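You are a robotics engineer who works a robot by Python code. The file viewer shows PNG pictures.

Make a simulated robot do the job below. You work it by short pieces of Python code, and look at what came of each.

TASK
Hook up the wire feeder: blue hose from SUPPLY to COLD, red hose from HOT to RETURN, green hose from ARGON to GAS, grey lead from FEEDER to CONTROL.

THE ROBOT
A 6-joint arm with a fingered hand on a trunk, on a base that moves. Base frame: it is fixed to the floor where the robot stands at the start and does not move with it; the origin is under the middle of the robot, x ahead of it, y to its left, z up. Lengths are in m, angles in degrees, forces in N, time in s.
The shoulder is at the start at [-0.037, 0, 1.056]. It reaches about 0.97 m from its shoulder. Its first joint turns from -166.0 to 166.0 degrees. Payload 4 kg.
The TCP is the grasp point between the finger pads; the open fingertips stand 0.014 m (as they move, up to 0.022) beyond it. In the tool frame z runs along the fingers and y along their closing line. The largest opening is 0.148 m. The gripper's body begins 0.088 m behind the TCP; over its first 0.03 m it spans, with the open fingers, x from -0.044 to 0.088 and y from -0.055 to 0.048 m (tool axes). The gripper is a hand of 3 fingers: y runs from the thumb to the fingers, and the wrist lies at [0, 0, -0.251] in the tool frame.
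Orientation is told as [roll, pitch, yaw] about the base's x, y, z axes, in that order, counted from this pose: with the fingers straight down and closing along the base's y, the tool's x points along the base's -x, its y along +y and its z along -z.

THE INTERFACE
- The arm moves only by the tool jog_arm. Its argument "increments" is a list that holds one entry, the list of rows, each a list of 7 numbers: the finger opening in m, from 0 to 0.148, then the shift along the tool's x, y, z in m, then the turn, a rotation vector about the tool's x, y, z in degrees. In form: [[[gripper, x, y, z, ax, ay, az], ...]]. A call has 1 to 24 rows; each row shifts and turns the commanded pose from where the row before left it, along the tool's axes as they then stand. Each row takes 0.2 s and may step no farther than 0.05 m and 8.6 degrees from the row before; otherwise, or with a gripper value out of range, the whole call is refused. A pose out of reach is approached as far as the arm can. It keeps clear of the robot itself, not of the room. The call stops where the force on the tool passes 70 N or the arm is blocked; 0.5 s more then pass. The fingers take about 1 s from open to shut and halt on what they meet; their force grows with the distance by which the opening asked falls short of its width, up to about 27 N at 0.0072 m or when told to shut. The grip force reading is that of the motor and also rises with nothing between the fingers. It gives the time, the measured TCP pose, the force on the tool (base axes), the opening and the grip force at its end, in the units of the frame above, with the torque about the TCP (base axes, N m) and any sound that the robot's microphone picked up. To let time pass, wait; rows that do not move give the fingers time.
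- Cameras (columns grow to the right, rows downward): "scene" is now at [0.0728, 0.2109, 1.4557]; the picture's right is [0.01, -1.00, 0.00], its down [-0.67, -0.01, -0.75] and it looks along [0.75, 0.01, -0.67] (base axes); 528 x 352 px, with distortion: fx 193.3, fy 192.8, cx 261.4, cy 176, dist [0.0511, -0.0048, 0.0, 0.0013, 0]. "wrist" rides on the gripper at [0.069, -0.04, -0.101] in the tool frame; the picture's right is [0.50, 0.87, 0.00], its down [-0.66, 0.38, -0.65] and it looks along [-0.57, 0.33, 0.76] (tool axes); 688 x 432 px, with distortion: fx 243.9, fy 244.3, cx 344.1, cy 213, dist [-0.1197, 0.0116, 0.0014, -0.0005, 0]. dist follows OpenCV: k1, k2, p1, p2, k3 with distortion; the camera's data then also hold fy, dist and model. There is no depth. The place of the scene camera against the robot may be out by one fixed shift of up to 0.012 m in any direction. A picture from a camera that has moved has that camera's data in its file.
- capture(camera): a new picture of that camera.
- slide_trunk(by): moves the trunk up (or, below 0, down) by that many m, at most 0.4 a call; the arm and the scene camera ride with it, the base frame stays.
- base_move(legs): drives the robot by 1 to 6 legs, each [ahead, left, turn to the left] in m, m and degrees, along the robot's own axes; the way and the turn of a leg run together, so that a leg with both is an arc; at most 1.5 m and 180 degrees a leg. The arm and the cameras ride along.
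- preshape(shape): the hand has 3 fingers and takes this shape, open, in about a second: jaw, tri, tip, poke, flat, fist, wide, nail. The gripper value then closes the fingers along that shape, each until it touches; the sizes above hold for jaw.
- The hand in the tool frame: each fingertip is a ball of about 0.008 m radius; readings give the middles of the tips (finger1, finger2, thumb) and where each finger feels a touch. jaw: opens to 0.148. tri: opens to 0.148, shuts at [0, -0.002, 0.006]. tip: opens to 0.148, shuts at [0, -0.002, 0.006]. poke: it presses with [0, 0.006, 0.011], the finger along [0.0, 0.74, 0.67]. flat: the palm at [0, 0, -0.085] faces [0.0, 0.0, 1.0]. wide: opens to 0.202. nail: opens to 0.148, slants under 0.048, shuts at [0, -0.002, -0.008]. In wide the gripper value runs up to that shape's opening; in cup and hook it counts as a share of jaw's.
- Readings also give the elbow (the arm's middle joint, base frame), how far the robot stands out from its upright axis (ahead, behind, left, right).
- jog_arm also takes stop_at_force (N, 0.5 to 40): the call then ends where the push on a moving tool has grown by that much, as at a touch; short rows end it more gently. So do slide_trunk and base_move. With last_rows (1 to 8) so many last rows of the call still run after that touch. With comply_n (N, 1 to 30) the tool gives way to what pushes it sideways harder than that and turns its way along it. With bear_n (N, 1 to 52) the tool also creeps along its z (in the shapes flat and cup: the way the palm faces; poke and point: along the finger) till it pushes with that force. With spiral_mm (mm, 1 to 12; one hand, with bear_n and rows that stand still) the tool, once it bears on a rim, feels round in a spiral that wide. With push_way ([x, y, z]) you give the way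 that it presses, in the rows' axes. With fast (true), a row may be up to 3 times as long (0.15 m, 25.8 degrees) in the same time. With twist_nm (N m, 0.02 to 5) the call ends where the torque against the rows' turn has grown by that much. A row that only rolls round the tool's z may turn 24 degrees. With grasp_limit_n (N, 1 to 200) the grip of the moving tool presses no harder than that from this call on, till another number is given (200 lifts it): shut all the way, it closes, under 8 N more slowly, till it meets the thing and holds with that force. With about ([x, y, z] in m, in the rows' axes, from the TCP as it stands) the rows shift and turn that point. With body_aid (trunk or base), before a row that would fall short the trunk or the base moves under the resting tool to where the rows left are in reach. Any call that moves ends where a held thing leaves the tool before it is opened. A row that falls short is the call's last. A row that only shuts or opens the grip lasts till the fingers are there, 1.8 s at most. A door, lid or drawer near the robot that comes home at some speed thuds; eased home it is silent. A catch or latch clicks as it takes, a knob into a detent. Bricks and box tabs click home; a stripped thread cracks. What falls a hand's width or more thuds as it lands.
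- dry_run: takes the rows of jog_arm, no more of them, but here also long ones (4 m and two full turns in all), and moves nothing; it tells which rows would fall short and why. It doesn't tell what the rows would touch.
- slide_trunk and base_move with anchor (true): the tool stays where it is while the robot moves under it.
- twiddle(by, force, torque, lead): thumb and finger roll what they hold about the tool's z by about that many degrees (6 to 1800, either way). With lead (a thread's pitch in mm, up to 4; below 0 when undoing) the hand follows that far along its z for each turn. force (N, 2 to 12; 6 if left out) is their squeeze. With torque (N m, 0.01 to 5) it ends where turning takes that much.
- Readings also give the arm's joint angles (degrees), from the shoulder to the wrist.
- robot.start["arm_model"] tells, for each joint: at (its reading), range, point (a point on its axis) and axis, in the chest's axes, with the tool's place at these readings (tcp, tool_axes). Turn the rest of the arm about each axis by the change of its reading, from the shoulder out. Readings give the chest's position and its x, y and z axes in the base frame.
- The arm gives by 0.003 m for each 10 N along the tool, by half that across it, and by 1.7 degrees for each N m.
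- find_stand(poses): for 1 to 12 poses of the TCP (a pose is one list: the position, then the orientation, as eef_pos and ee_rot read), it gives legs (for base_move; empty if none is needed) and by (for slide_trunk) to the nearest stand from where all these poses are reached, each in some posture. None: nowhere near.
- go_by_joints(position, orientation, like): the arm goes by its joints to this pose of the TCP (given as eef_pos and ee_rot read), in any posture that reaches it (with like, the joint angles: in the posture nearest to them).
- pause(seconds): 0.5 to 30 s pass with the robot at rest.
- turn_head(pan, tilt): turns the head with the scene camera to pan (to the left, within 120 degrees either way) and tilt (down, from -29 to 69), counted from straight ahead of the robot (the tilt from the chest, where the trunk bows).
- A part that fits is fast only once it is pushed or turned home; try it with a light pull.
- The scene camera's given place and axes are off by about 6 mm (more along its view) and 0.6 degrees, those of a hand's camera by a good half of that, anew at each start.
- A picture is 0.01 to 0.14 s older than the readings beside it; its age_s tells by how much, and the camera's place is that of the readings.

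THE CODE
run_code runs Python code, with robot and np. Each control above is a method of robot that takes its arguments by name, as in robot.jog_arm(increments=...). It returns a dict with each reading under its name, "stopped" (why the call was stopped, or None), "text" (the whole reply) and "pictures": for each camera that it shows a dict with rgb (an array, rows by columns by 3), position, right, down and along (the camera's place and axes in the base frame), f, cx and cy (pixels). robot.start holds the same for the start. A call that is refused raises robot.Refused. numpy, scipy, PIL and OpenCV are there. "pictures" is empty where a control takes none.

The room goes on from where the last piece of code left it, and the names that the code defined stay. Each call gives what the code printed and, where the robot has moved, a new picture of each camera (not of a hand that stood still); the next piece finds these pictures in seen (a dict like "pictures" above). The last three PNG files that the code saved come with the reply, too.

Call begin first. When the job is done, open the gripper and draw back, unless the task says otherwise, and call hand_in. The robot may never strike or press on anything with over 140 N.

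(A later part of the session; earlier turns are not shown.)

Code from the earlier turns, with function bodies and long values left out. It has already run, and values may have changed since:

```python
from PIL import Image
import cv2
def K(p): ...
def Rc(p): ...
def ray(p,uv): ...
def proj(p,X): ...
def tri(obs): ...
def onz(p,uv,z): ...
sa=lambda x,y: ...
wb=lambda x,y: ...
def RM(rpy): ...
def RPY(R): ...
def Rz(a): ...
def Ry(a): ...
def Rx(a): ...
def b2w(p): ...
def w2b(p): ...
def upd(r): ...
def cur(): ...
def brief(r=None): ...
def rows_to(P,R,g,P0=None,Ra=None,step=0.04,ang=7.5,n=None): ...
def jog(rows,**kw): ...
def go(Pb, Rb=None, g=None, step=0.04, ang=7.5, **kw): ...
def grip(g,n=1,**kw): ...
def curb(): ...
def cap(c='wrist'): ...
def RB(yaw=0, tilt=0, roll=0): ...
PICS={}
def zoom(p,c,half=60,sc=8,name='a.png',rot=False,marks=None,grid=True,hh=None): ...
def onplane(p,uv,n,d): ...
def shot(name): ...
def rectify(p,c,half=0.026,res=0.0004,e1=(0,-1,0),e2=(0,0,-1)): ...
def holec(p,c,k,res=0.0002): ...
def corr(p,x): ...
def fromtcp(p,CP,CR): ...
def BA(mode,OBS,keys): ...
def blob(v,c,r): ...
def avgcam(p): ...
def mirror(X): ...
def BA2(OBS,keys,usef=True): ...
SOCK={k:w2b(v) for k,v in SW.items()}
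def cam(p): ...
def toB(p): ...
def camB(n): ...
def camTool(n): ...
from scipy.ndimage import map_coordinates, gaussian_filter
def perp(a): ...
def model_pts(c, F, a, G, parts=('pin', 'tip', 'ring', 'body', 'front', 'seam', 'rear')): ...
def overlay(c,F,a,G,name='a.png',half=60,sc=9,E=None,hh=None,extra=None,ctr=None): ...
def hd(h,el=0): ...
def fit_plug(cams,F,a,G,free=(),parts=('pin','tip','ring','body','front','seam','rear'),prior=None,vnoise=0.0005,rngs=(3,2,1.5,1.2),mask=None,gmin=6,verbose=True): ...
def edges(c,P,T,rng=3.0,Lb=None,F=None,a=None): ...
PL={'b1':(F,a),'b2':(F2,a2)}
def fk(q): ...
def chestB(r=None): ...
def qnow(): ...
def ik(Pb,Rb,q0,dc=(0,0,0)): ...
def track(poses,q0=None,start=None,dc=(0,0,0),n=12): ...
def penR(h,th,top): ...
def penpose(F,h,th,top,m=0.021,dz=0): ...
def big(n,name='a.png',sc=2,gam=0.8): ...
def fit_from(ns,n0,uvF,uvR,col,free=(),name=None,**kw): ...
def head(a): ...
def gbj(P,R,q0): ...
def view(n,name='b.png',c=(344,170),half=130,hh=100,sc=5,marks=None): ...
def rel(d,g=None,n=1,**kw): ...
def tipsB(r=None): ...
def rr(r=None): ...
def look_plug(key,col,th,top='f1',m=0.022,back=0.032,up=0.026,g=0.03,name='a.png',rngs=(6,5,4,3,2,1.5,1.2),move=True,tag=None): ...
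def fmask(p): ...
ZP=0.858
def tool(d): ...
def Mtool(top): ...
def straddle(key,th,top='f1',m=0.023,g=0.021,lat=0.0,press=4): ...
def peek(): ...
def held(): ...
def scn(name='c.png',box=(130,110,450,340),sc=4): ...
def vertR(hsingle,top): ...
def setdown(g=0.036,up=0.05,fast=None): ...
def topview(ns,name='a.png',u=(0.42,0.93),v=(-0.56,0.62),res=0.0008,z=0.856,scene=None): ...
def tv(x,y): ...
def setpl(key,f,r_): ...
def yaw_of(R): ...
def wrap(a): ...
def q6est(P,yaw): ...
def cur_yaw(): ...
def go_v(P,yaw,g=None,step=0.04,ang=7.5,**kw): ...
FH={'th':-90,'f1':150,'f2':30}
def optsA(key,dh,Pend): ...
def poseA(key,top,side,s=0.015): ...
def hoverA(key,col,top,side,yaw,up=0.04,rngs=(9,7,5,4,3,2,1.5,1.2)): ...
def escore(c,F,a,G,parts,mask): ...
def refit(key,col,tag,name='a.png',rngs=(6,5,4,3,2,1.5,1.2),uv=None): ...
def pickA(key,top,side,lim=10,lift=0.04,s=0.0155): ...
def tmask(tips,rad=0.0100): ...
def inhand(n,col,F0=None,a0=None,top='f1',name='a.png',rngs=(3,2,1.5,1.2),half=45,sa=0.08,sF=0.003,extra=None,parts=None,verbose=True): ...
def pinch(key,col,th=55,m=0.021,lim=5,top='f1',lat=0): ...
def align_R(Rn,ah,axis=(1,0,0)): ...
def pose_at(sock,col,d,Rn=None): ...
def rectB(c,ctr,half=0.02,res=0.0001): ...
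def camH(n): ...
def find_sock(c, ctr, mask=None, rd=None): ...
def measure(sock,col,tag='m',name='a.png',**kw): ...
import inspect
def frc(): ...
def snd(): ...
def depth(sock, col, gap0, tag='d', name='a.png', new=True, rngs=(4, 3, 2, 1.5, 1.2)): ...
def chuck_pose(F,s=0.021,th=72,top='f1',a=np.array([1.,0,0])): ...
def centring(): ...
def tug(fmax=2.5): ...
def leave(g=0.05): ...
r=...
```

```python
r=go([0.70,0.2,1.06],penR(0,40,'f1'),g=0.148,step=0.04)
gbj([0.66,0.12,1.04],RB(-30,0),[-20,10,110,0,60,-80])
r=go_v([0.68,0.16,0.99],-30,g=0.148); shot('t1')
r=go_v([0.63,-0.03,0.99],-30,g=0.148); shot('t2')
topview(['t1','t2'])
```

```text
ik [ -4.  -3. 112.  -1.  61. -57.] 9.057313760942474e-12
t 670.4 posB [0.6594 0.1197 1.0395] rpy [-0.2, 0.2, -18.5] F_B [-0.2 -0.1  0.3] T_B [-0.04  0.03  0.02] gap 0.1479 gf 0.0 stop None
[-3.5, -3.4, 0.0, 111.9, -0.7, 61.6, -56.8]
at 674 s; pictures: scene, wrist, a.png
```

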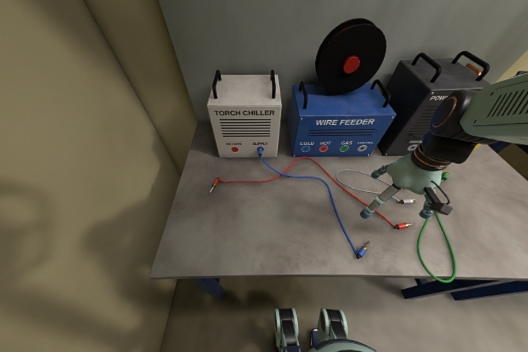

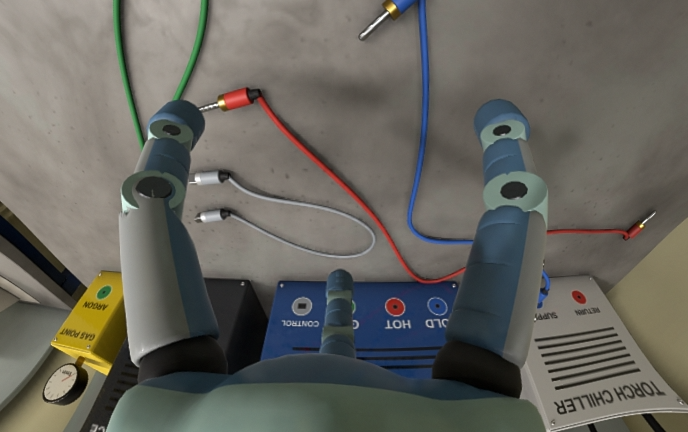

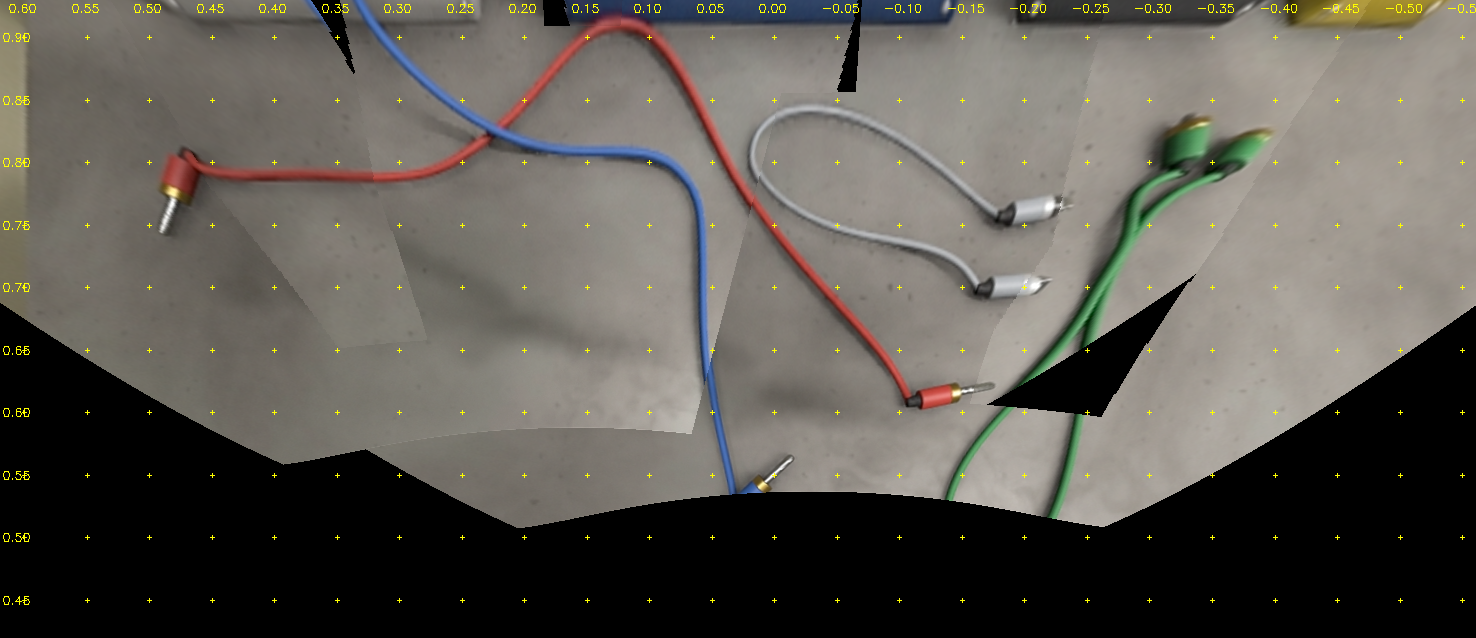

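```python
PL['b1']=(np.array([0.546,0.005,ZP]),hd(-47))
print(FH)
o=optsA('b1',47,[0.82,0.126]); print(o)
for top,side,y,_ in o:
    P,_y=poseA('b1',top,side); print(top,side,y); track([(P+[0,0,0.05],RB(y,0)),(P,RB(y,0)),([0.6,0.28,1.12],RB(y+47,0)),([0.82,0.126,0.864],RB(y+47,0))])
```

```text
{'th': -90, 'f1': 150, 'f2': 30}
[('th', 1, -227, array([117.,  91.])), ('th', -1, -47, array([-63., -89.])), ('f1', 1, -107, array([ -3., -29.])), ('f2', 1, 13, array([-123., -149.])), ('f2', -1, -167, array([57., 31.]))]
th 1 -227
q [  19.   -7.  142.    6.   35. -247.] margin [144.  77.   5. 158.  63. -75.] min|q5| 35 err 0.0 elbow [0.32 0.1  1.43] wrist [0.53 0.01 1.17]
q [  18.    2.  144.    8.   25. -249.] margin [145.  78.   3. 156.  80. -77.] min|q5| 25 err 0.0 elbow [0.37 0.09 1.41] wrist [0.53 0.01 1.12]
q [ -33.   -8.  105.   -6.   74. -237.] margin [131.  71.   4. 158.  41. -74.] min|q5| 29 err 0.0 elbow [0.31 0.09 1.43] wrist [0.6  0.28 1.37]
q [  -3.   31.   89.   -1.   49. -267.] margin [135.  78.  40. 159.  44. -95.] min|q5| 49 err 0.0 elbow [0.53 0.11 1.31] wrist [0.82 0.13 1.11]
th -1 -47
q [ 17.  -6. 141.   5.  36. -64.] margin [144.  78.   6. 159.  63.  90.] min|q5| 36 err 0.0 elbow [0.32 0.1  1.43] wrist [0.54 0.02 1.17]
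q [ 16.   2. 143.   7.  25. -66.] margin [147.  79.   4. 157.  80. 106.] min|q5| 25 err 0.0 elbow [0.37 0.09 1.41] wrist [0.54 0.02 1.12]
q [-33.  -8. 105.  -6.  74. -57.] margin [131.  71.   5. 158.  41. 109.] min|q5| 30 err 0.0 elbow [0.31 0.09 1.43] wrist [0.6  0.28 1.37]
q [ -3.  31.  89.  -1.  49. -87.] margin [135.  78.  40. 159.  44.  85.] min|q5| 49 err 0.0 elbow [0.53 0.11 1.31] wrist [0.82 0.13 1.11]
f1 1 -107
q [ 19.  -7. 142.   6.  35.  -7.] margin [144.  77.   5. 158.  63.  95.] min|q5| 35 err 0.0 elbow [0.32 0.1  1.43] wrist [0.53 0.01 1.17]
q [ 18.   2. 144.   8.  25.  -9.] margin [145.  78.   3. 156.  80. 163.] min|q5| 25 err 0.0 elbow [0.37 0.09 1.41] wrist [0.53 0.01 1.12]
q [-33.  -8. 105.  -6.  74.   3.] margin [131.  71.   4. 158.  41. 166.] min|q5| 29 err 0.0 elbow [0.31 0.09 1.43] wrist [0.6  0.28 1.37]
q [ -3.  31.  89.  -1.  49. -27.] margin [135.  78.  40. 159.  44. 145.] min|q5| 49 err 0.0 elbow [0.53 0.11 1.31] wrist [0.82 0.13 1.11]
f2 1 13
q [  19.   -7.  142.    6.   35. -127.] margin [144.  77.   5. 158.  63.  45.] min|q5| 35 err 0.0 elbow [0.32 0.1  1.43] wrist [0.53 0.01 1.17]
q [  18.    2.  144.    8.   25. -129.] margin [145.  78.   3. 156.  80.  43.] min|q5| 25 err 0.0 elbow [0.37 0.09 1.41] wrist [0.53 0.01 1.12]
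q [ -33.   -8.  105.   -6.   74. -117.] margin [131.  71.   4. 158.  41.  46.] min|q5| 29 err 0.0 elbow [0.31 0.09 1.43] wrist [0.6  0.28 1.37]
q [  -3.   31.   89.   -1.   49. -147.] margin [135.  78.  40. 159.  44.  25.] min|q5| 49 err 0.0 elbow [0.53 0.11 1.31] wrist [0.82 0.13 1.11]
f2 -1 -167
q [ 17.  -6. 141.   5.  36.  56.] margin [144.  78.   6. 159.  63. 100.] min|q5| 36 err 0.0 elbow [0.32 0.1  1.43] wrist [0.54 0.02 1.17]
q [ 16.   2. 143.   7.  25.  54.] margin [147.  79.   4. 157.  80. 116.] min|q5| 25 err 0.0 elbow [0.37 0.09 1.41] wrist [0.54 0.02 1.12]
q [-33.  -8. 105.  -6.  74.  63.] margin [131.  71.   5. 158.  41. 106.] min|q5| 30 err 0.0 elbow [0.31 0.09 1.43] wrist [0.6  0.28 1.37]
q [-3. 31. 89. -1. 49. 33.] margin [135.  78.  40. 159.  44. 112.] min|q5| 49 err 0.0 elbow [0.53 0.11 1.31] wrist [0.82 0.13 1.11]
at 674 s; pictures: none, as the robot has not moved
```

```python
r=go_v([0.56,0.03,0.94],-47,g=0.06); shot('t3'); refit('b1','blue','t3',name='b.png',rngs=(9,7,5,4,3,2,1.5,1.2))
topview(['t3'],u=(0.46,0.70),v=(-0.1,0.16),res=0.0003)
```

```text
b1 F [0.5458 0.0079 0.8573] head -47.1 score 24.8
at 675 s; pictures: scene, wrist, b.png, a.png
```

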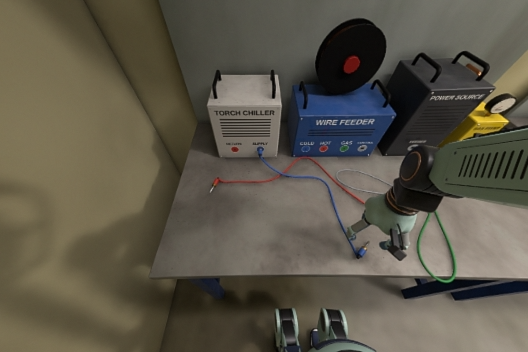

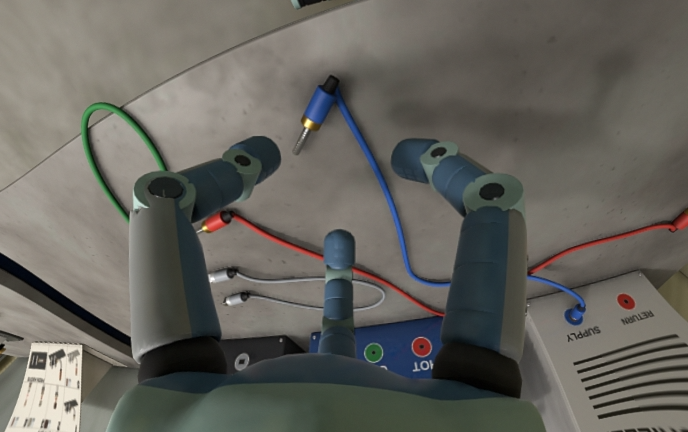

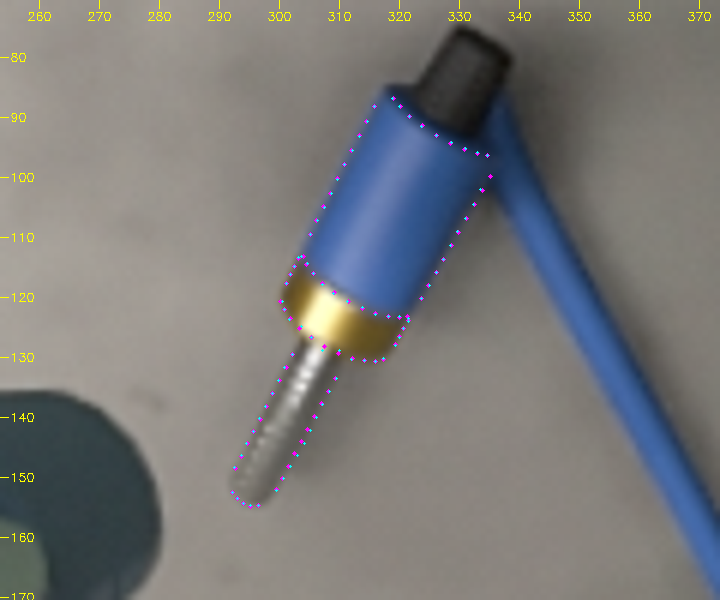

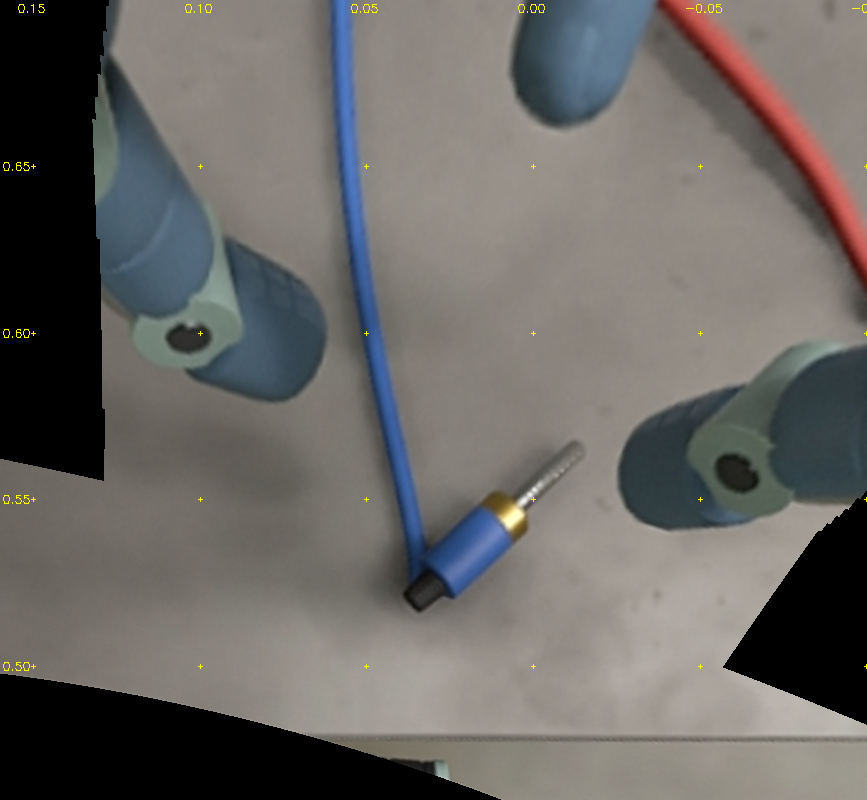

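```python
def hosepose(p,h,top,side,y0=None):
    t=hd(h+90*side); y=wrap(h+90*side-FH[top])
    if y0 is not None: y=y0+wrap(y-y0)
    return np.array([p[0],p[1],0.866])-0.0035*t,y
def hoverH(p,h,top,side,y0=None,up=0.04,name='a.png',half=0.05):
    P,y=hosepose(p,h,top,side,y0); P0=curb()[0]
    if np.linalg.norm(P0[:2]-P[:2])>0.04 or abs(cur_yaw()-y)>20: go_v([P[0],P[1],max(P0[2],0.93)],y,g=0.034)
    go_v(P+[0,0,up],y,g=0.034); shot('hh'); topview(['hh'],name,u=(p[0]-half,p[0]+half),v=(p[1]-half,p[1]+half),res=half/250,z=0.853)
    im=np.array(Image.open(name)); cv2.drawMarker(im,(250,250),(255,0,255),cv2.MARKER_CROSS,15,1); Image.fromarray(im).save(name)
hoverH((0.745,0.060),0,'f2',-1)
```

```text
at 679 s; pictures: scene, wrist, a.png
```

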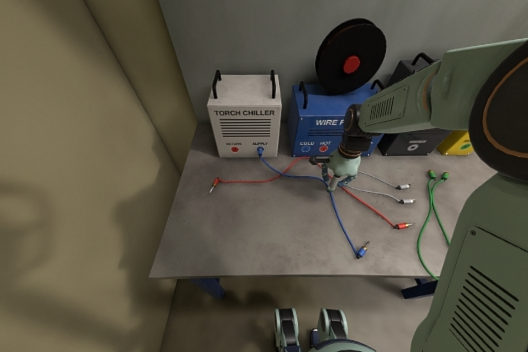

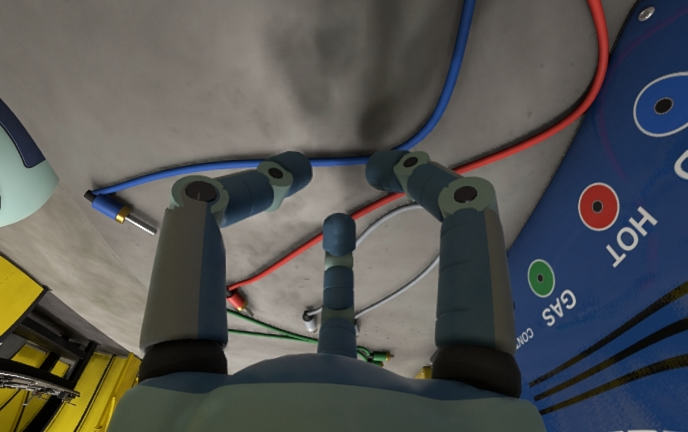

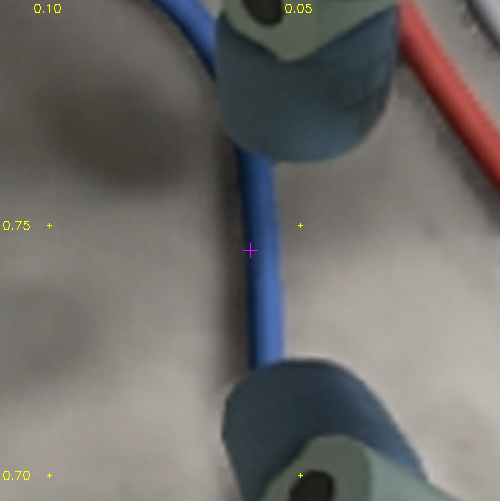

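```python
def pickH(p,h,top,side,lim=8,lift=0.015):
    P,y=hosepose(p,h,top,side,cur_yaw())
    r=go_v(P+[0,0,0.016],y,g=0.034,step=0.02)
    r=rel([0,0,-0.008],n=3,stop_at_force=3)
    if not r['stopped']: r=rel([0,0,-0.013],n=7,stop_at_force=3)
    print(tipsB()[:,2],rr())
    if tipsB()[:,2].min()>0.8625: print('too high'); return False
    r=grip(0.0,3,grasp_limit_n=lim,bear_n=2); r=upd(robot.pause(seconds=0.6)); print(rr())
    r=rel([0,0,lift],n=4); r=upd(robot.pause(seconds=0.5)); print(rr()); return True
pickH((0.745,0.0575),2,'f2',-1); shot('h'); view('h','a.png',c=(340,185),half=70,hh=55,sc=6);
```

```text
STOP stopped in row 6: the force on the tool changed by as much as was asked; the commanded pose now lies on the row's line, as far along as the tool got
[0.8584 0.8592 0.8594] r [0.0252 0.024  0.0246] z [0.0068 0.006  0.0057] gap 0.0351 gf 0.2 t 682.6 touch [None, None, [0.0026, -0.0273, 0.0149]]
r [0.0055 0.0112 0.0059] z [0.0064 0.0062 0.0067] gap 0.0000 gf 8.1 t 685.1 touch [None, [-0.0095, 0.0041, 0.0171], None]
r [0.0043 0.0112 0.0059] z [0.0057 0.008  0.0067] gap 0.0000 gf 7.9 t 686.7 touch None
at 687 s; pictures: scene, wrist, a.png
```

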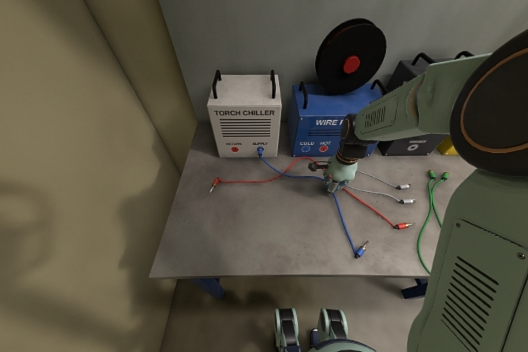

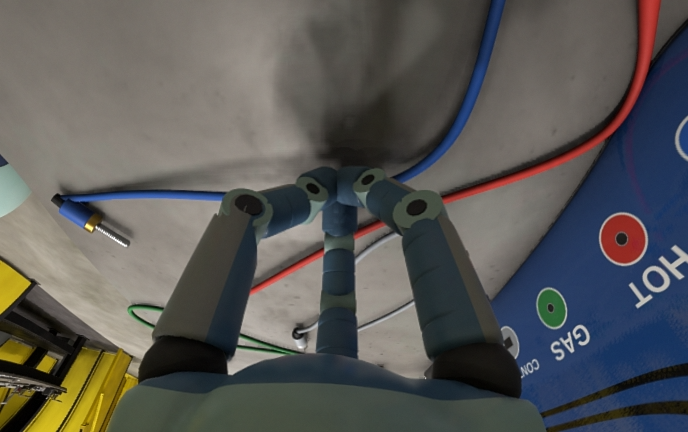

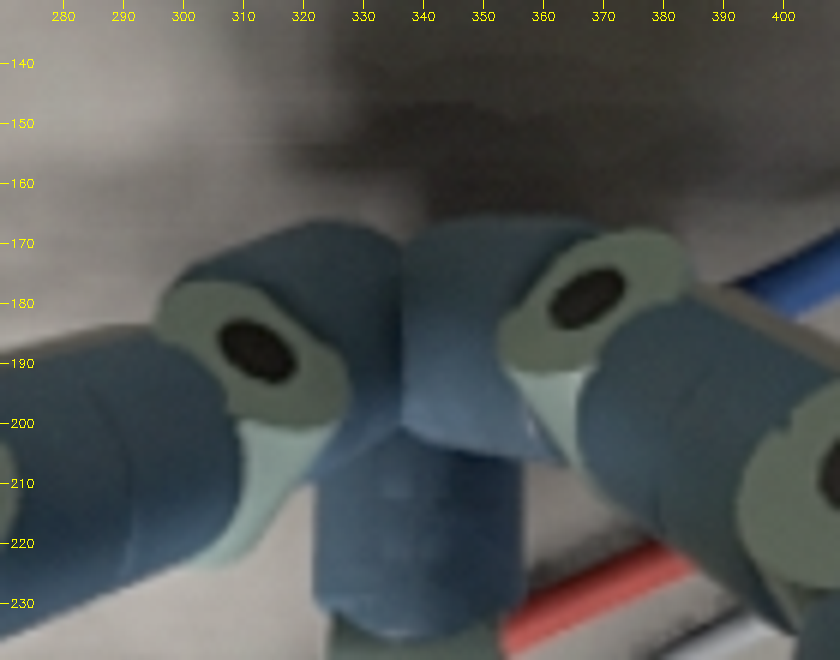

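```python
r=rel([0,0,0.025],n=4); r=upd(robot.pause(seconds=0.5)); print(rr(),w2b(r['mean force']))
```

```text
r [0.0043 0.0112 0.0059] z [0.0057 0.008  0.0067] gap 0.0000 gf 8.2 t 688.9 touch None [ 0.1932 -0.1522  0.2   ]
at 689 s; pictures: scene, wrist
```

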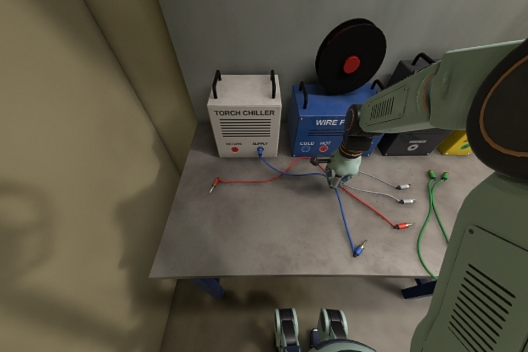

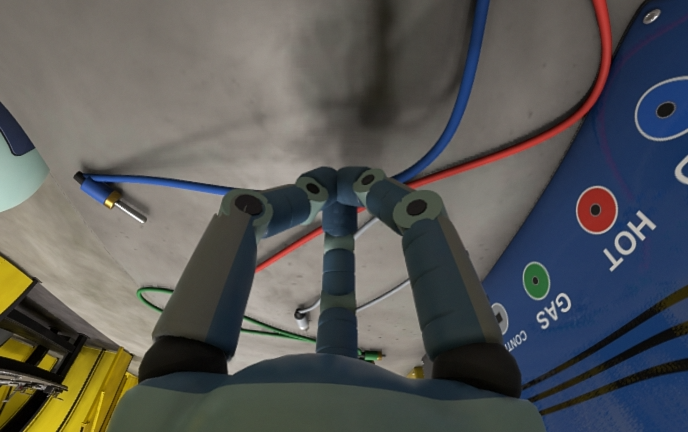

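```python
y=cur_yaw(); print(y)
r=go_v([0.70,0.17,0.905],y+40,step=0.015,ang=5); print(rr(),frc()); s1=cap() if False else None
r=go_v([0.635,0.27,0.895],y+80,step=0.015,ang=5); print(rr(),frc())
```

```text
-117.97
r [0.0043 0.0102 0.0059] z [0.0054 0.0081 0.0067] gap 0.0000 gf 7.8 t 691.3 touch None [-0.6 -0.5 -0.2]
r [0.0048 0.0102 0.0059] z [0.0063 0.0081 0.0067] gap 0.0000 gf 8.1 t 693.6 touch None [-0.1  0.5 -0.6]
at 694 s; pictures: scene, wrist
```

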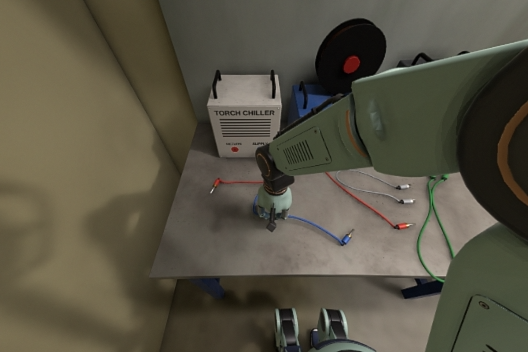

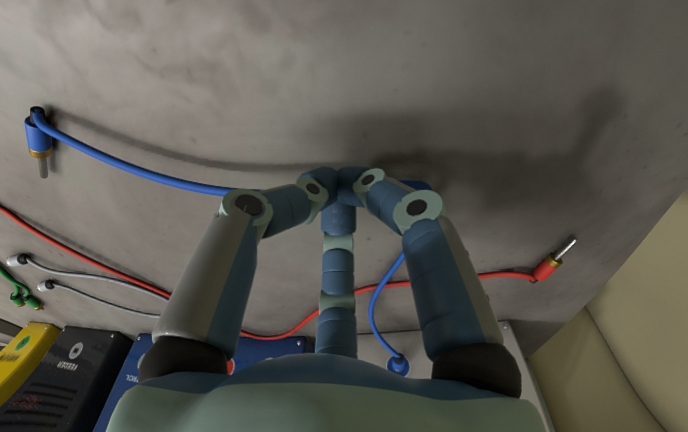

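```python
r=go_v([0.625,0.265,0.869],cur_yaw(),step=0.01,stop_at_force=4); r=grip(0.03,3); r=rel([0,0,0.05],n=4)
r=go_v([0.62,0.17,0.99],-30,g=0.148); shot('t1'); topview(['t1'],u=(0.46,0.93),v=(-0.2,0.55),res=0.0006)
```

```text
at 700 s; pictures: scene, wrist, a.png
```

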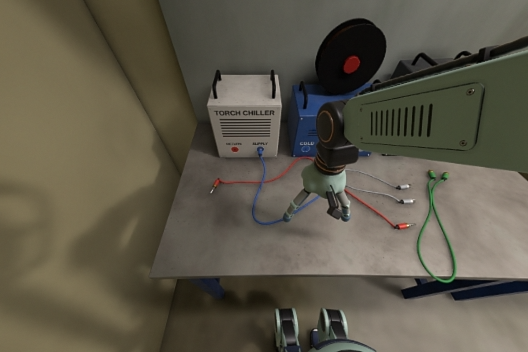

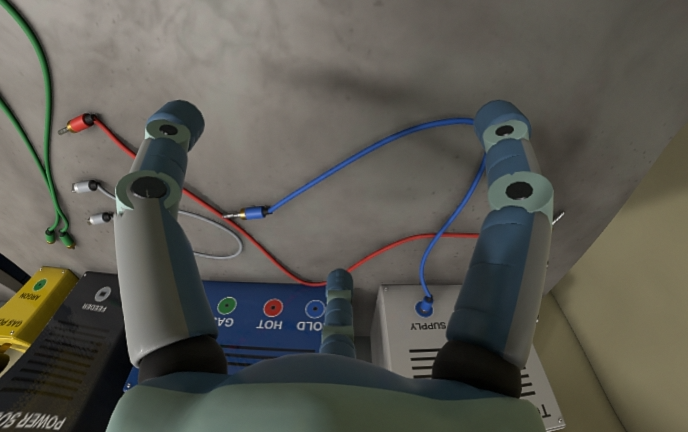

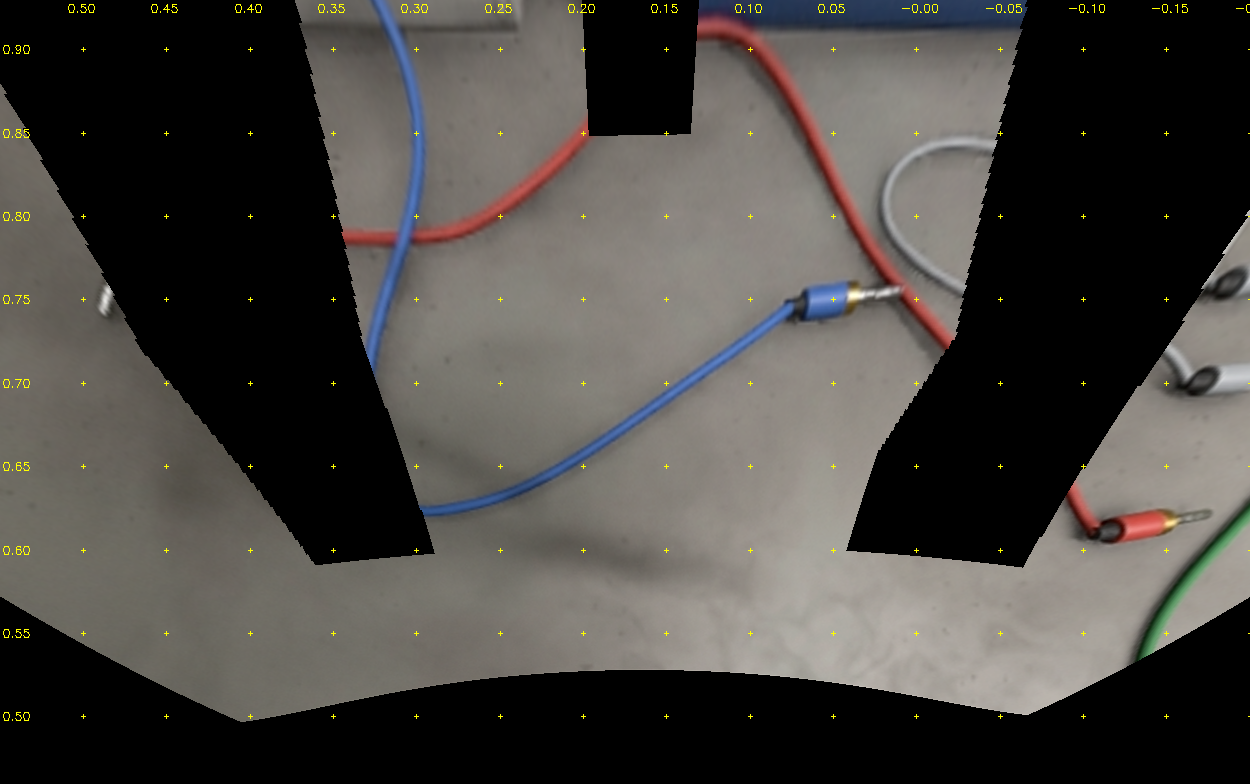

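```python
setpl('b1',(858,295),(808,302)); print(optsA('b1',70,[0.82,0.126]))
hoverA('b1','blue','f1',1,-143)
```

```text
b1 [0.753  0.0352 0.858 ] -82
[('th', -1, -82, array([-17., -77.])), ('f1', 1, -142, array([ 43., -17.])), ('f2', 1, -22, array([ -77., -137.])), ('f2', -1, -202, array([103.,  43.]))]
b1 F [0.7533 0.0374 0.8577] head -84.4 score 15.7
at 705 s; pictures: scene, wrist, a.png
```

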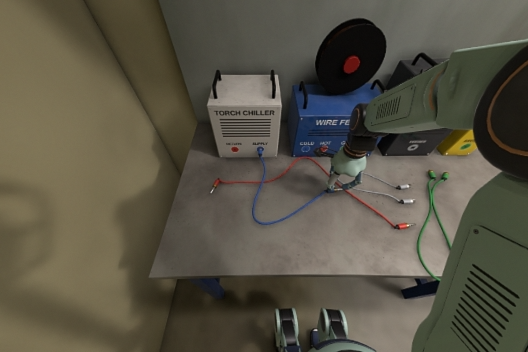

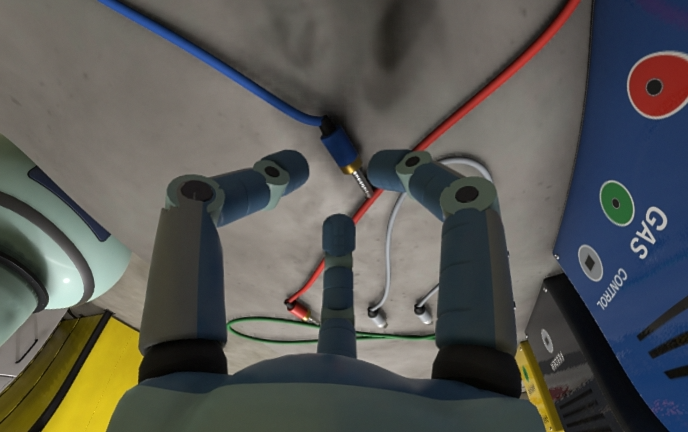

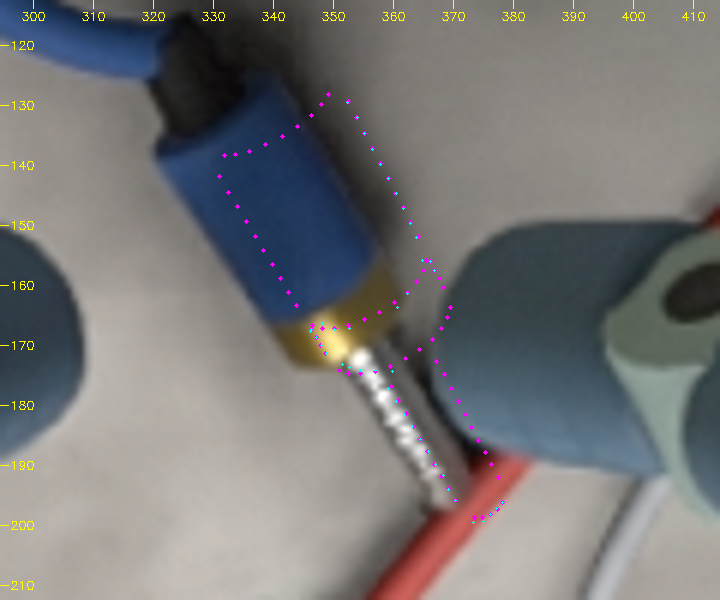

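```python
def colmaps(rgb):
    I=gaussian_filter(rgb.astype(float),(0.7,0.7,0))+6; R_,G_,B_=I[...,0],I[...,1],I[...,2]; S=I.sum(2)
    cl=lambda x,a,b:np.clip((x-a)/(b-a),0,1)
    return dict(blue=cl((B_-R_)/S,0.10,0.2)*cl((B_-G_)/S,0.07,0.12),red=cl((R_-G_)/S,0.12,0.25),green=cl((G_-np.maximum(R_,B_))/S,0.04,0.14),gold=cl((G_-B_)/S,0.05,0.13)*cl((R_-G_)/S,-0.01,0.02)*cl((R_-G_)/S,0.2,0.12))
def coarse(c,col,F0,h0,dr=0.012,dh=20,mk=None):
    M=colmaps(c['rgb']); best=[]
    S,L=np.meshgrid(np.arange(-0.036,0.0061,0.002),np.arange(-0.012,0.0121,0.002)); S=S.ravel();L=L.ravel()
    for h in np.arange(h0-dh,h0+dh+1,4.):
        a=hd(h); v=np.array([F0[0],F0[1],ZP])-0.015*a-c['position']; v/=np.linalg.norm(v); l=np.cross(a,v); l/=np.linalg.norm(l); n=np.cross(a,l); n*=-np.sign(n@v)
        X=S[:,None]*a+L[:,None]*l+np.sqrt(np.clip(0.008**2-L**2,0,1))[:,None]*n
        ins=abs(L)<0.0075; wb=np.where(ins&(S<-0.0068)&(S>-0.0298),1.,-0.6); wg=np.where(ins&(S>=-0.0068)&(S<=0),1.5,-0.4)
        D=np.array([[x,y,0] for x in np.arange(-dr,dr+1e-6,0.001) for y in np.arange(-dr,dr+1e-6,0.001)])
        Fs=np.array([F0[0],F0[1],ZP])-0.015*hd(h0)+0.015*a+D
        uv=proj(c,(Fs[:,None]+X[None]).reshape(-1,3)); g=lambda m:map_coordinates(m,[uv[:,1],uv[:,0]],order=1).reshape(len(D),-1)
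        sc=g(M[col])@wb+g(M['gold'])@wg; i=sc.argmax(); best.append((sc[i],Fs[i],h))
    return max(best,key=lambda x:x[0])
_refit=refit
def refit(key,col,tag,name='a.png',rngs=None,uv=None,dr=0.012,dh=20):
    if col=='grey' or uv is not None: return _refit(key,col,tag,name,rngs or (4,3,2,1.5,1.2),uv)
    F0,a0=PL[key]; s,F,h=coarse(camB(tag),col,F0,head(a0),dr,dh); print(' coarse',round(s,1),F,round(h)); PL[key]=(F,hd(h))
    return _refit(key,col,tag,name,(2.5,2,1.5,1.2))
tag=list(PICS)[-1]; print(tag); refit('b1','blue',tag)
```

```text
L64
 coarse 94.2 [0.7493 0.0396 0.858 ] -80
b1 F [0.7488 0.0398 0.858 ] head -82.2 score 20.5
at 705 s; pictures: a.png
```

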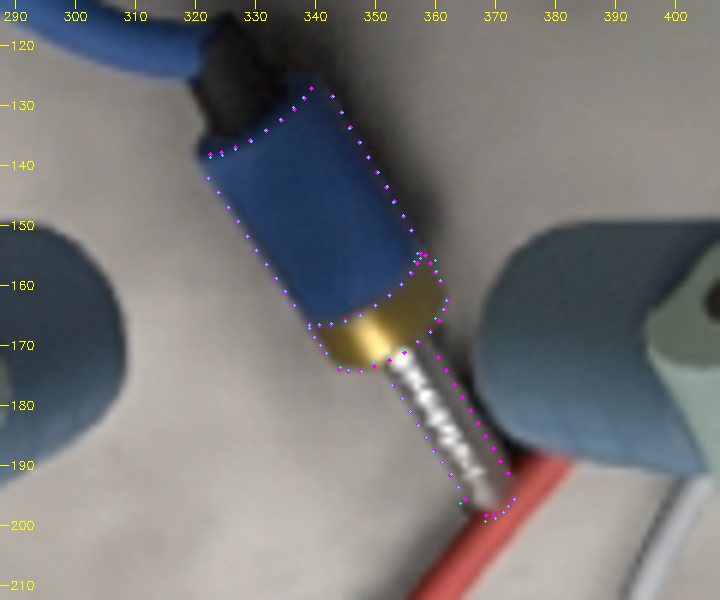

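```python
ok=pickA('b1','f1',1,lift=0.03); y=cur_yaw(); print(ok,y)
if ok:
    r=go_v([0.72,0.12,0.895],y+45,step=0.015,ang=6); print(rr())
    r=go_v([0.785,0.135,0.885],y+68,step=0.015,ang=6); print(rr())
```

```text
STOP stopped in row 6: the force on the tool changed by as much as was asked; the commanded pose now lies on the row's line, as far along as the tool got
[0.8589 0.8587 0.8592] r [0.0256 0.0255 0.0255] z [0.0062 0.0065 0.0058] gap 0.0364 gf 0.0 t 708.1 touch [None, None, [0.0023, -0.0287, 0.015]]
r [0.019  0.0105 0.0136] z [0.0052 0.0031 0.0042] gap 0.0201 gf 10.0 t 709.6 touch [[0.0124, 0.007, 0.0059], [-0.0065, 0.0062, 0.0033], [0.0045, -0.0094, 0.0045]]
r [0.02   0.0084 0.0113] z [0.0063 0.0017 0.0029] gap 0.0190 gf 10.3 t 711.5 touch [[0.0121, 0.0067, 0.005], [-0.0055, 0.0045, 0.0041], [0.0038, -0.0085, 0.0048]]
r [0.02   0.0091 0.0113] z [0.0063 0.0033 0.0029] gap 0.0179 gf 9.9 t 712.6 touch [[0.0131, 0.0074, 0.0063], [-0.0039, 0.0043, 0.0035], [0.0039, -0.0084, 0.0043]]
True -141.97000000000003
r [0.02   0.0083 0.0113] z [0.0063 0.0018 0.0029] gap 0.0182 gf 10.0 t 714.7 touch [[0.0132, 0.0067, 0.0072], [-0.0041, 0.0039, 0.0038], [0.004, -0.0082, 0.0053]]
r [0.0187 0.0083 0.0113] z [0.0062 0.0018 0.0029] gap 0.0181 gf 9.8 t 716.1 touch [[0.0135, 0.0069, 0.0077], [-0.0034, 0.004, 0.0036], [0.004, -0.0088, 0.0052]]
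at 716 s; pictures: scene, wrist
```

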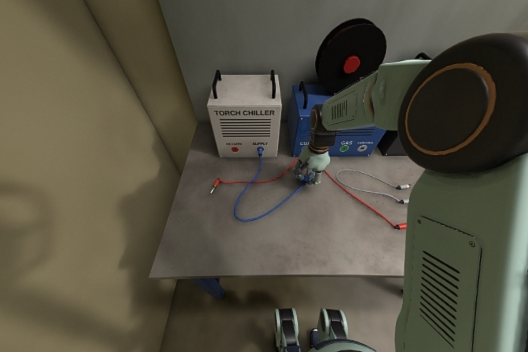

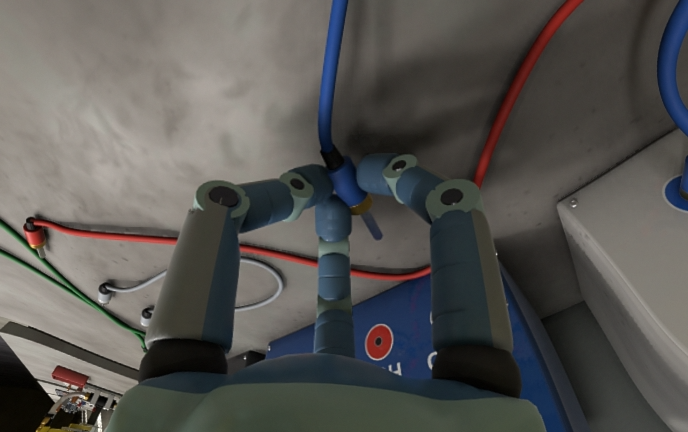

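```python
r=go_v([0.76,0.095,0.885],y+58,step=0.015,ang=6)
r=go_v([0.812,0.125,0.88],y+58,step=0.015,ang=6); print(rr())
P=curb()[0]; setdown(); 
PL['b1']=(np.array([P[0],P[1],ZP])+0.0155*hd(-24)+0.004*hd(66),hd(-24))
r=go_v([0.79,0.13,0.94],cur_yaw(),g=0.06); shot('t1'); refit('b1','blue','t1',dr=0.025,dh=28)
```

```text
r [0.0194 0.0082 0.0111] z [0.0061 0.0024 0.0034] gap 0.0183 gf 9.8 t 718.9 touch [[0.0132, 0.0066, 0.0072], [-0.0037, 0.0042, 0.0047], [0.0038, -0.0075, 0.0049]]
STOP stopped in row 6: the force on the tool changed by as much as was asked; the commanded pose now lies on the row's line, as far along as the tool got
r [0.0202 0.0086 0.0111] z [0.0058 0.0007 0.0034] gap 0.0185 gf 9.9 t 721.4 touch [[0.0134, 0.0067, 0.0061], [-0.0029, 0.0044, 0.0042], [0.0039, -0.0073, 0.0054]]
 coarse 87.5 [0.8285 0.1257 0.858 ] -28
b1 F [0.8278 0.1259 0.8578] head -28.1 score 19.9
at 726 s; pictures: scene, wrist, a.png
```

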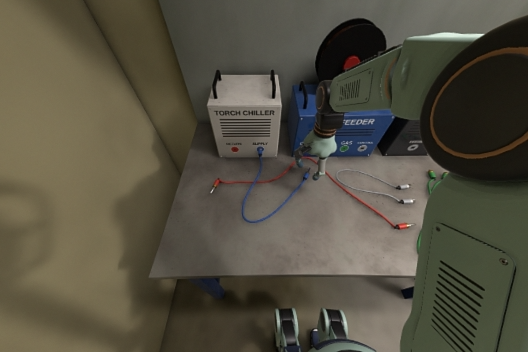

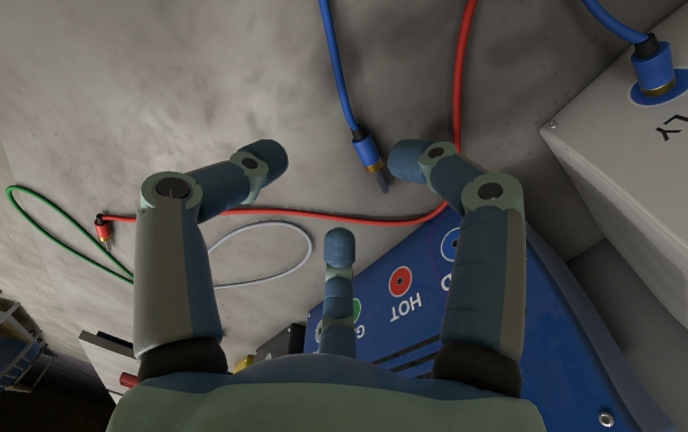

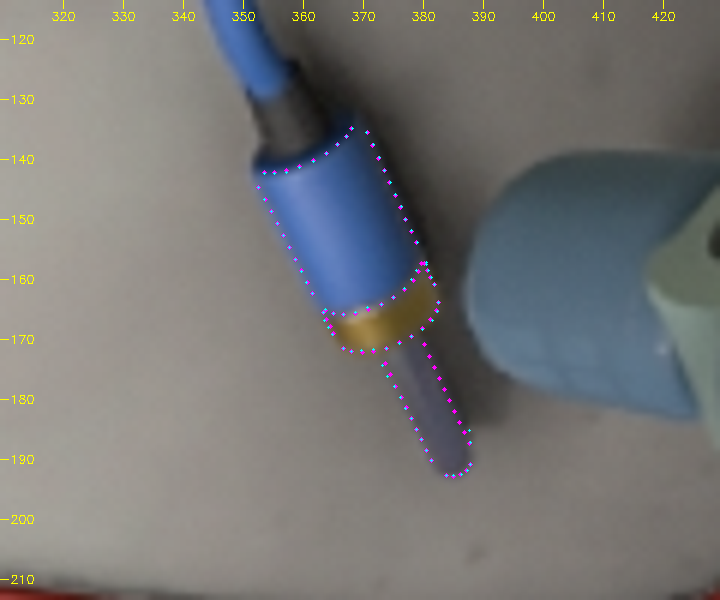

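```python
F,a=PL['b1']; h=head(a); P,R=penpose(F,h,55,'f1'); Ps=[0.74,0.16,1.03]; Rs=penR(h/2,50,'f1')
q,e=ik(np.array(Ps),Rs,[-20,15,120,-20,-40,40]); print(q,e)
Pi,Ri=penpose(SOCK['COLD']-[0.03,0,0],0,55,'f1'); Pc,Rc_=chuck_pose(SOCK['COLD']-[0.016,0,0])
track([(P+[0,0,0.03],R),(P,R),(Pi,Ri),(Pc,Rc_)],q0=q,start=(np.array(Ps),Rs))
```

```text
[-22.1239  -6.2231 135.712   81.7399 -29.154    0.7114] 2.312739173577908e-07
q [-20.  23. 126.  63. -46.  35.] margin [142.  80.  11.  86.  69. 137.] min|q5| 30 err 0.0 elbow [0.48 0.16 1.35] wrist [0.63 0.23 1.04]
q [-20.  28. 126.  59. -47.  40.] margin [144.  90.  21. 101.  68. 132.] min|q5| 46 err 0.0 elbow [0.5  0.17 1.33] wrist [0.63 0.23 1.01]
q [ -4.  21. 124.   6. -31.  56.] margin [145.  91.  20. 108.  69. 116.] min|q5| 31 err 0.0 elbow [0.49 0.11 1.35] wrist [0.66 0.13 1.05]
q [ -4.  31. 128.   4. -61.  58.] margin [160.  87.  19. 158.  54. 114.] min|q5| 34 err 0.0 elbow [0.53 0.12 1.31] wrist [0.64 0.13 0.98]
at 726 s; pictures: none, as the robot has not moved
```

```python
r=go_v([0.72,0.14,1.04],-40,g=0.03)
gbj([0.72,0.17,1.03],Rs,q)
look_plug('b1','blue',55,m=0.021)
```

```text
ik [-26.  -8. 138.  83. -32.   1.] 5.7489497103944104e-11
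t 730.0 posB [0.7195 0.17   1.031 ] rpy [30.7, 41.3, -140.3] F_B [ 0.1  0.6 -0.2] T_B [-0.   -0.02  0.01] gap 0.0302 gf 0.1 stop None
[-25.4, -8.3, 0.0, 138.5, 83.5, -31.6, 1.0]
 coarse 87.4 [0.8278 0.1269 0.858 ] -28
b1 F [0.828  0.1268 0.8578] head -28.4 score 21.0
at 732 s; pictures: scene, wrist, a.png
```

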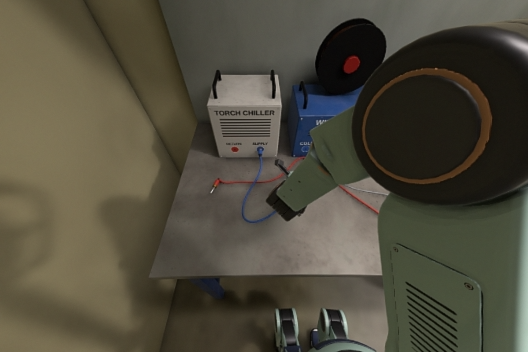

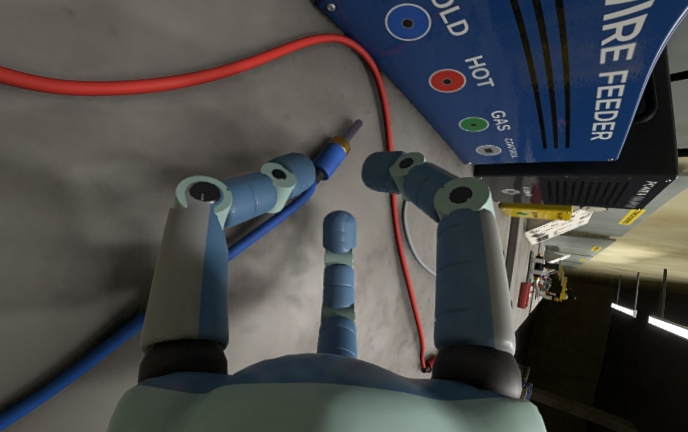

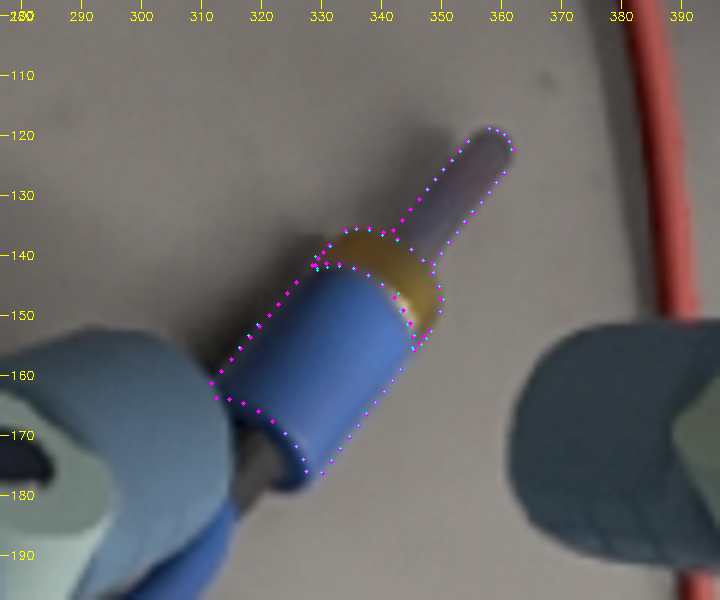

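```python
print(pinch('b1','blue'))
```

```text
r [0.0181 0.0183 0.018 ] z [0.0061 0.0066 0.0062] gap 0.0203 gf 0.0 t 734.1 touch None
STOP stopped in row 7: the force on the tool changed by as much as was asked; the commanded pose now lies on the row's line, as far along as the tool got
[[0.8245 0.1279 0.8816]
 [0.8037 0.1206 0.8599]
 [0.8183 0.1491 0.8594]]
r [0.0181 0.0183 0.018 ] z [0.0061 0.0066 0.0062] gap 0.0213 gf 0.0 t 737.6 touch [None, None, [-0.0037, -0.0188, 0.0138]]
r [0.0118 0.0158 0.0153] z [0.0038 0.0048 0.0055] gap 0.0185 gf 4.9 t 740.0 touch [None, [-0.011, 0.004, 0.0054], [-0.0043, -0.0136, 0.0097]]
 inhand theta 55.4 yaw -1.2 m 0.0217 lat -0.0006 M above axis 0.0016 tip [0.0189 0.01   0.0496] n 51 score 21.1
r [0.0129 0.015  0.0169] z [0.0049 0.0062 0.0063] gap 0.0168 gf 4.0 t 741.9 touch [None, [-0.0099, 0.0019, 0.0061], [-0.003, -0.0124, 0.0061]]
 inhand theta 56.7 yaw -0.3 m 0.0217 lat 0.0004 M above axis 0.0021 tip [0.017  0.0092 0.0511] n 56 score 25.2
True
at 742 s; pictures: scene, wrist, b.png, a.png
```

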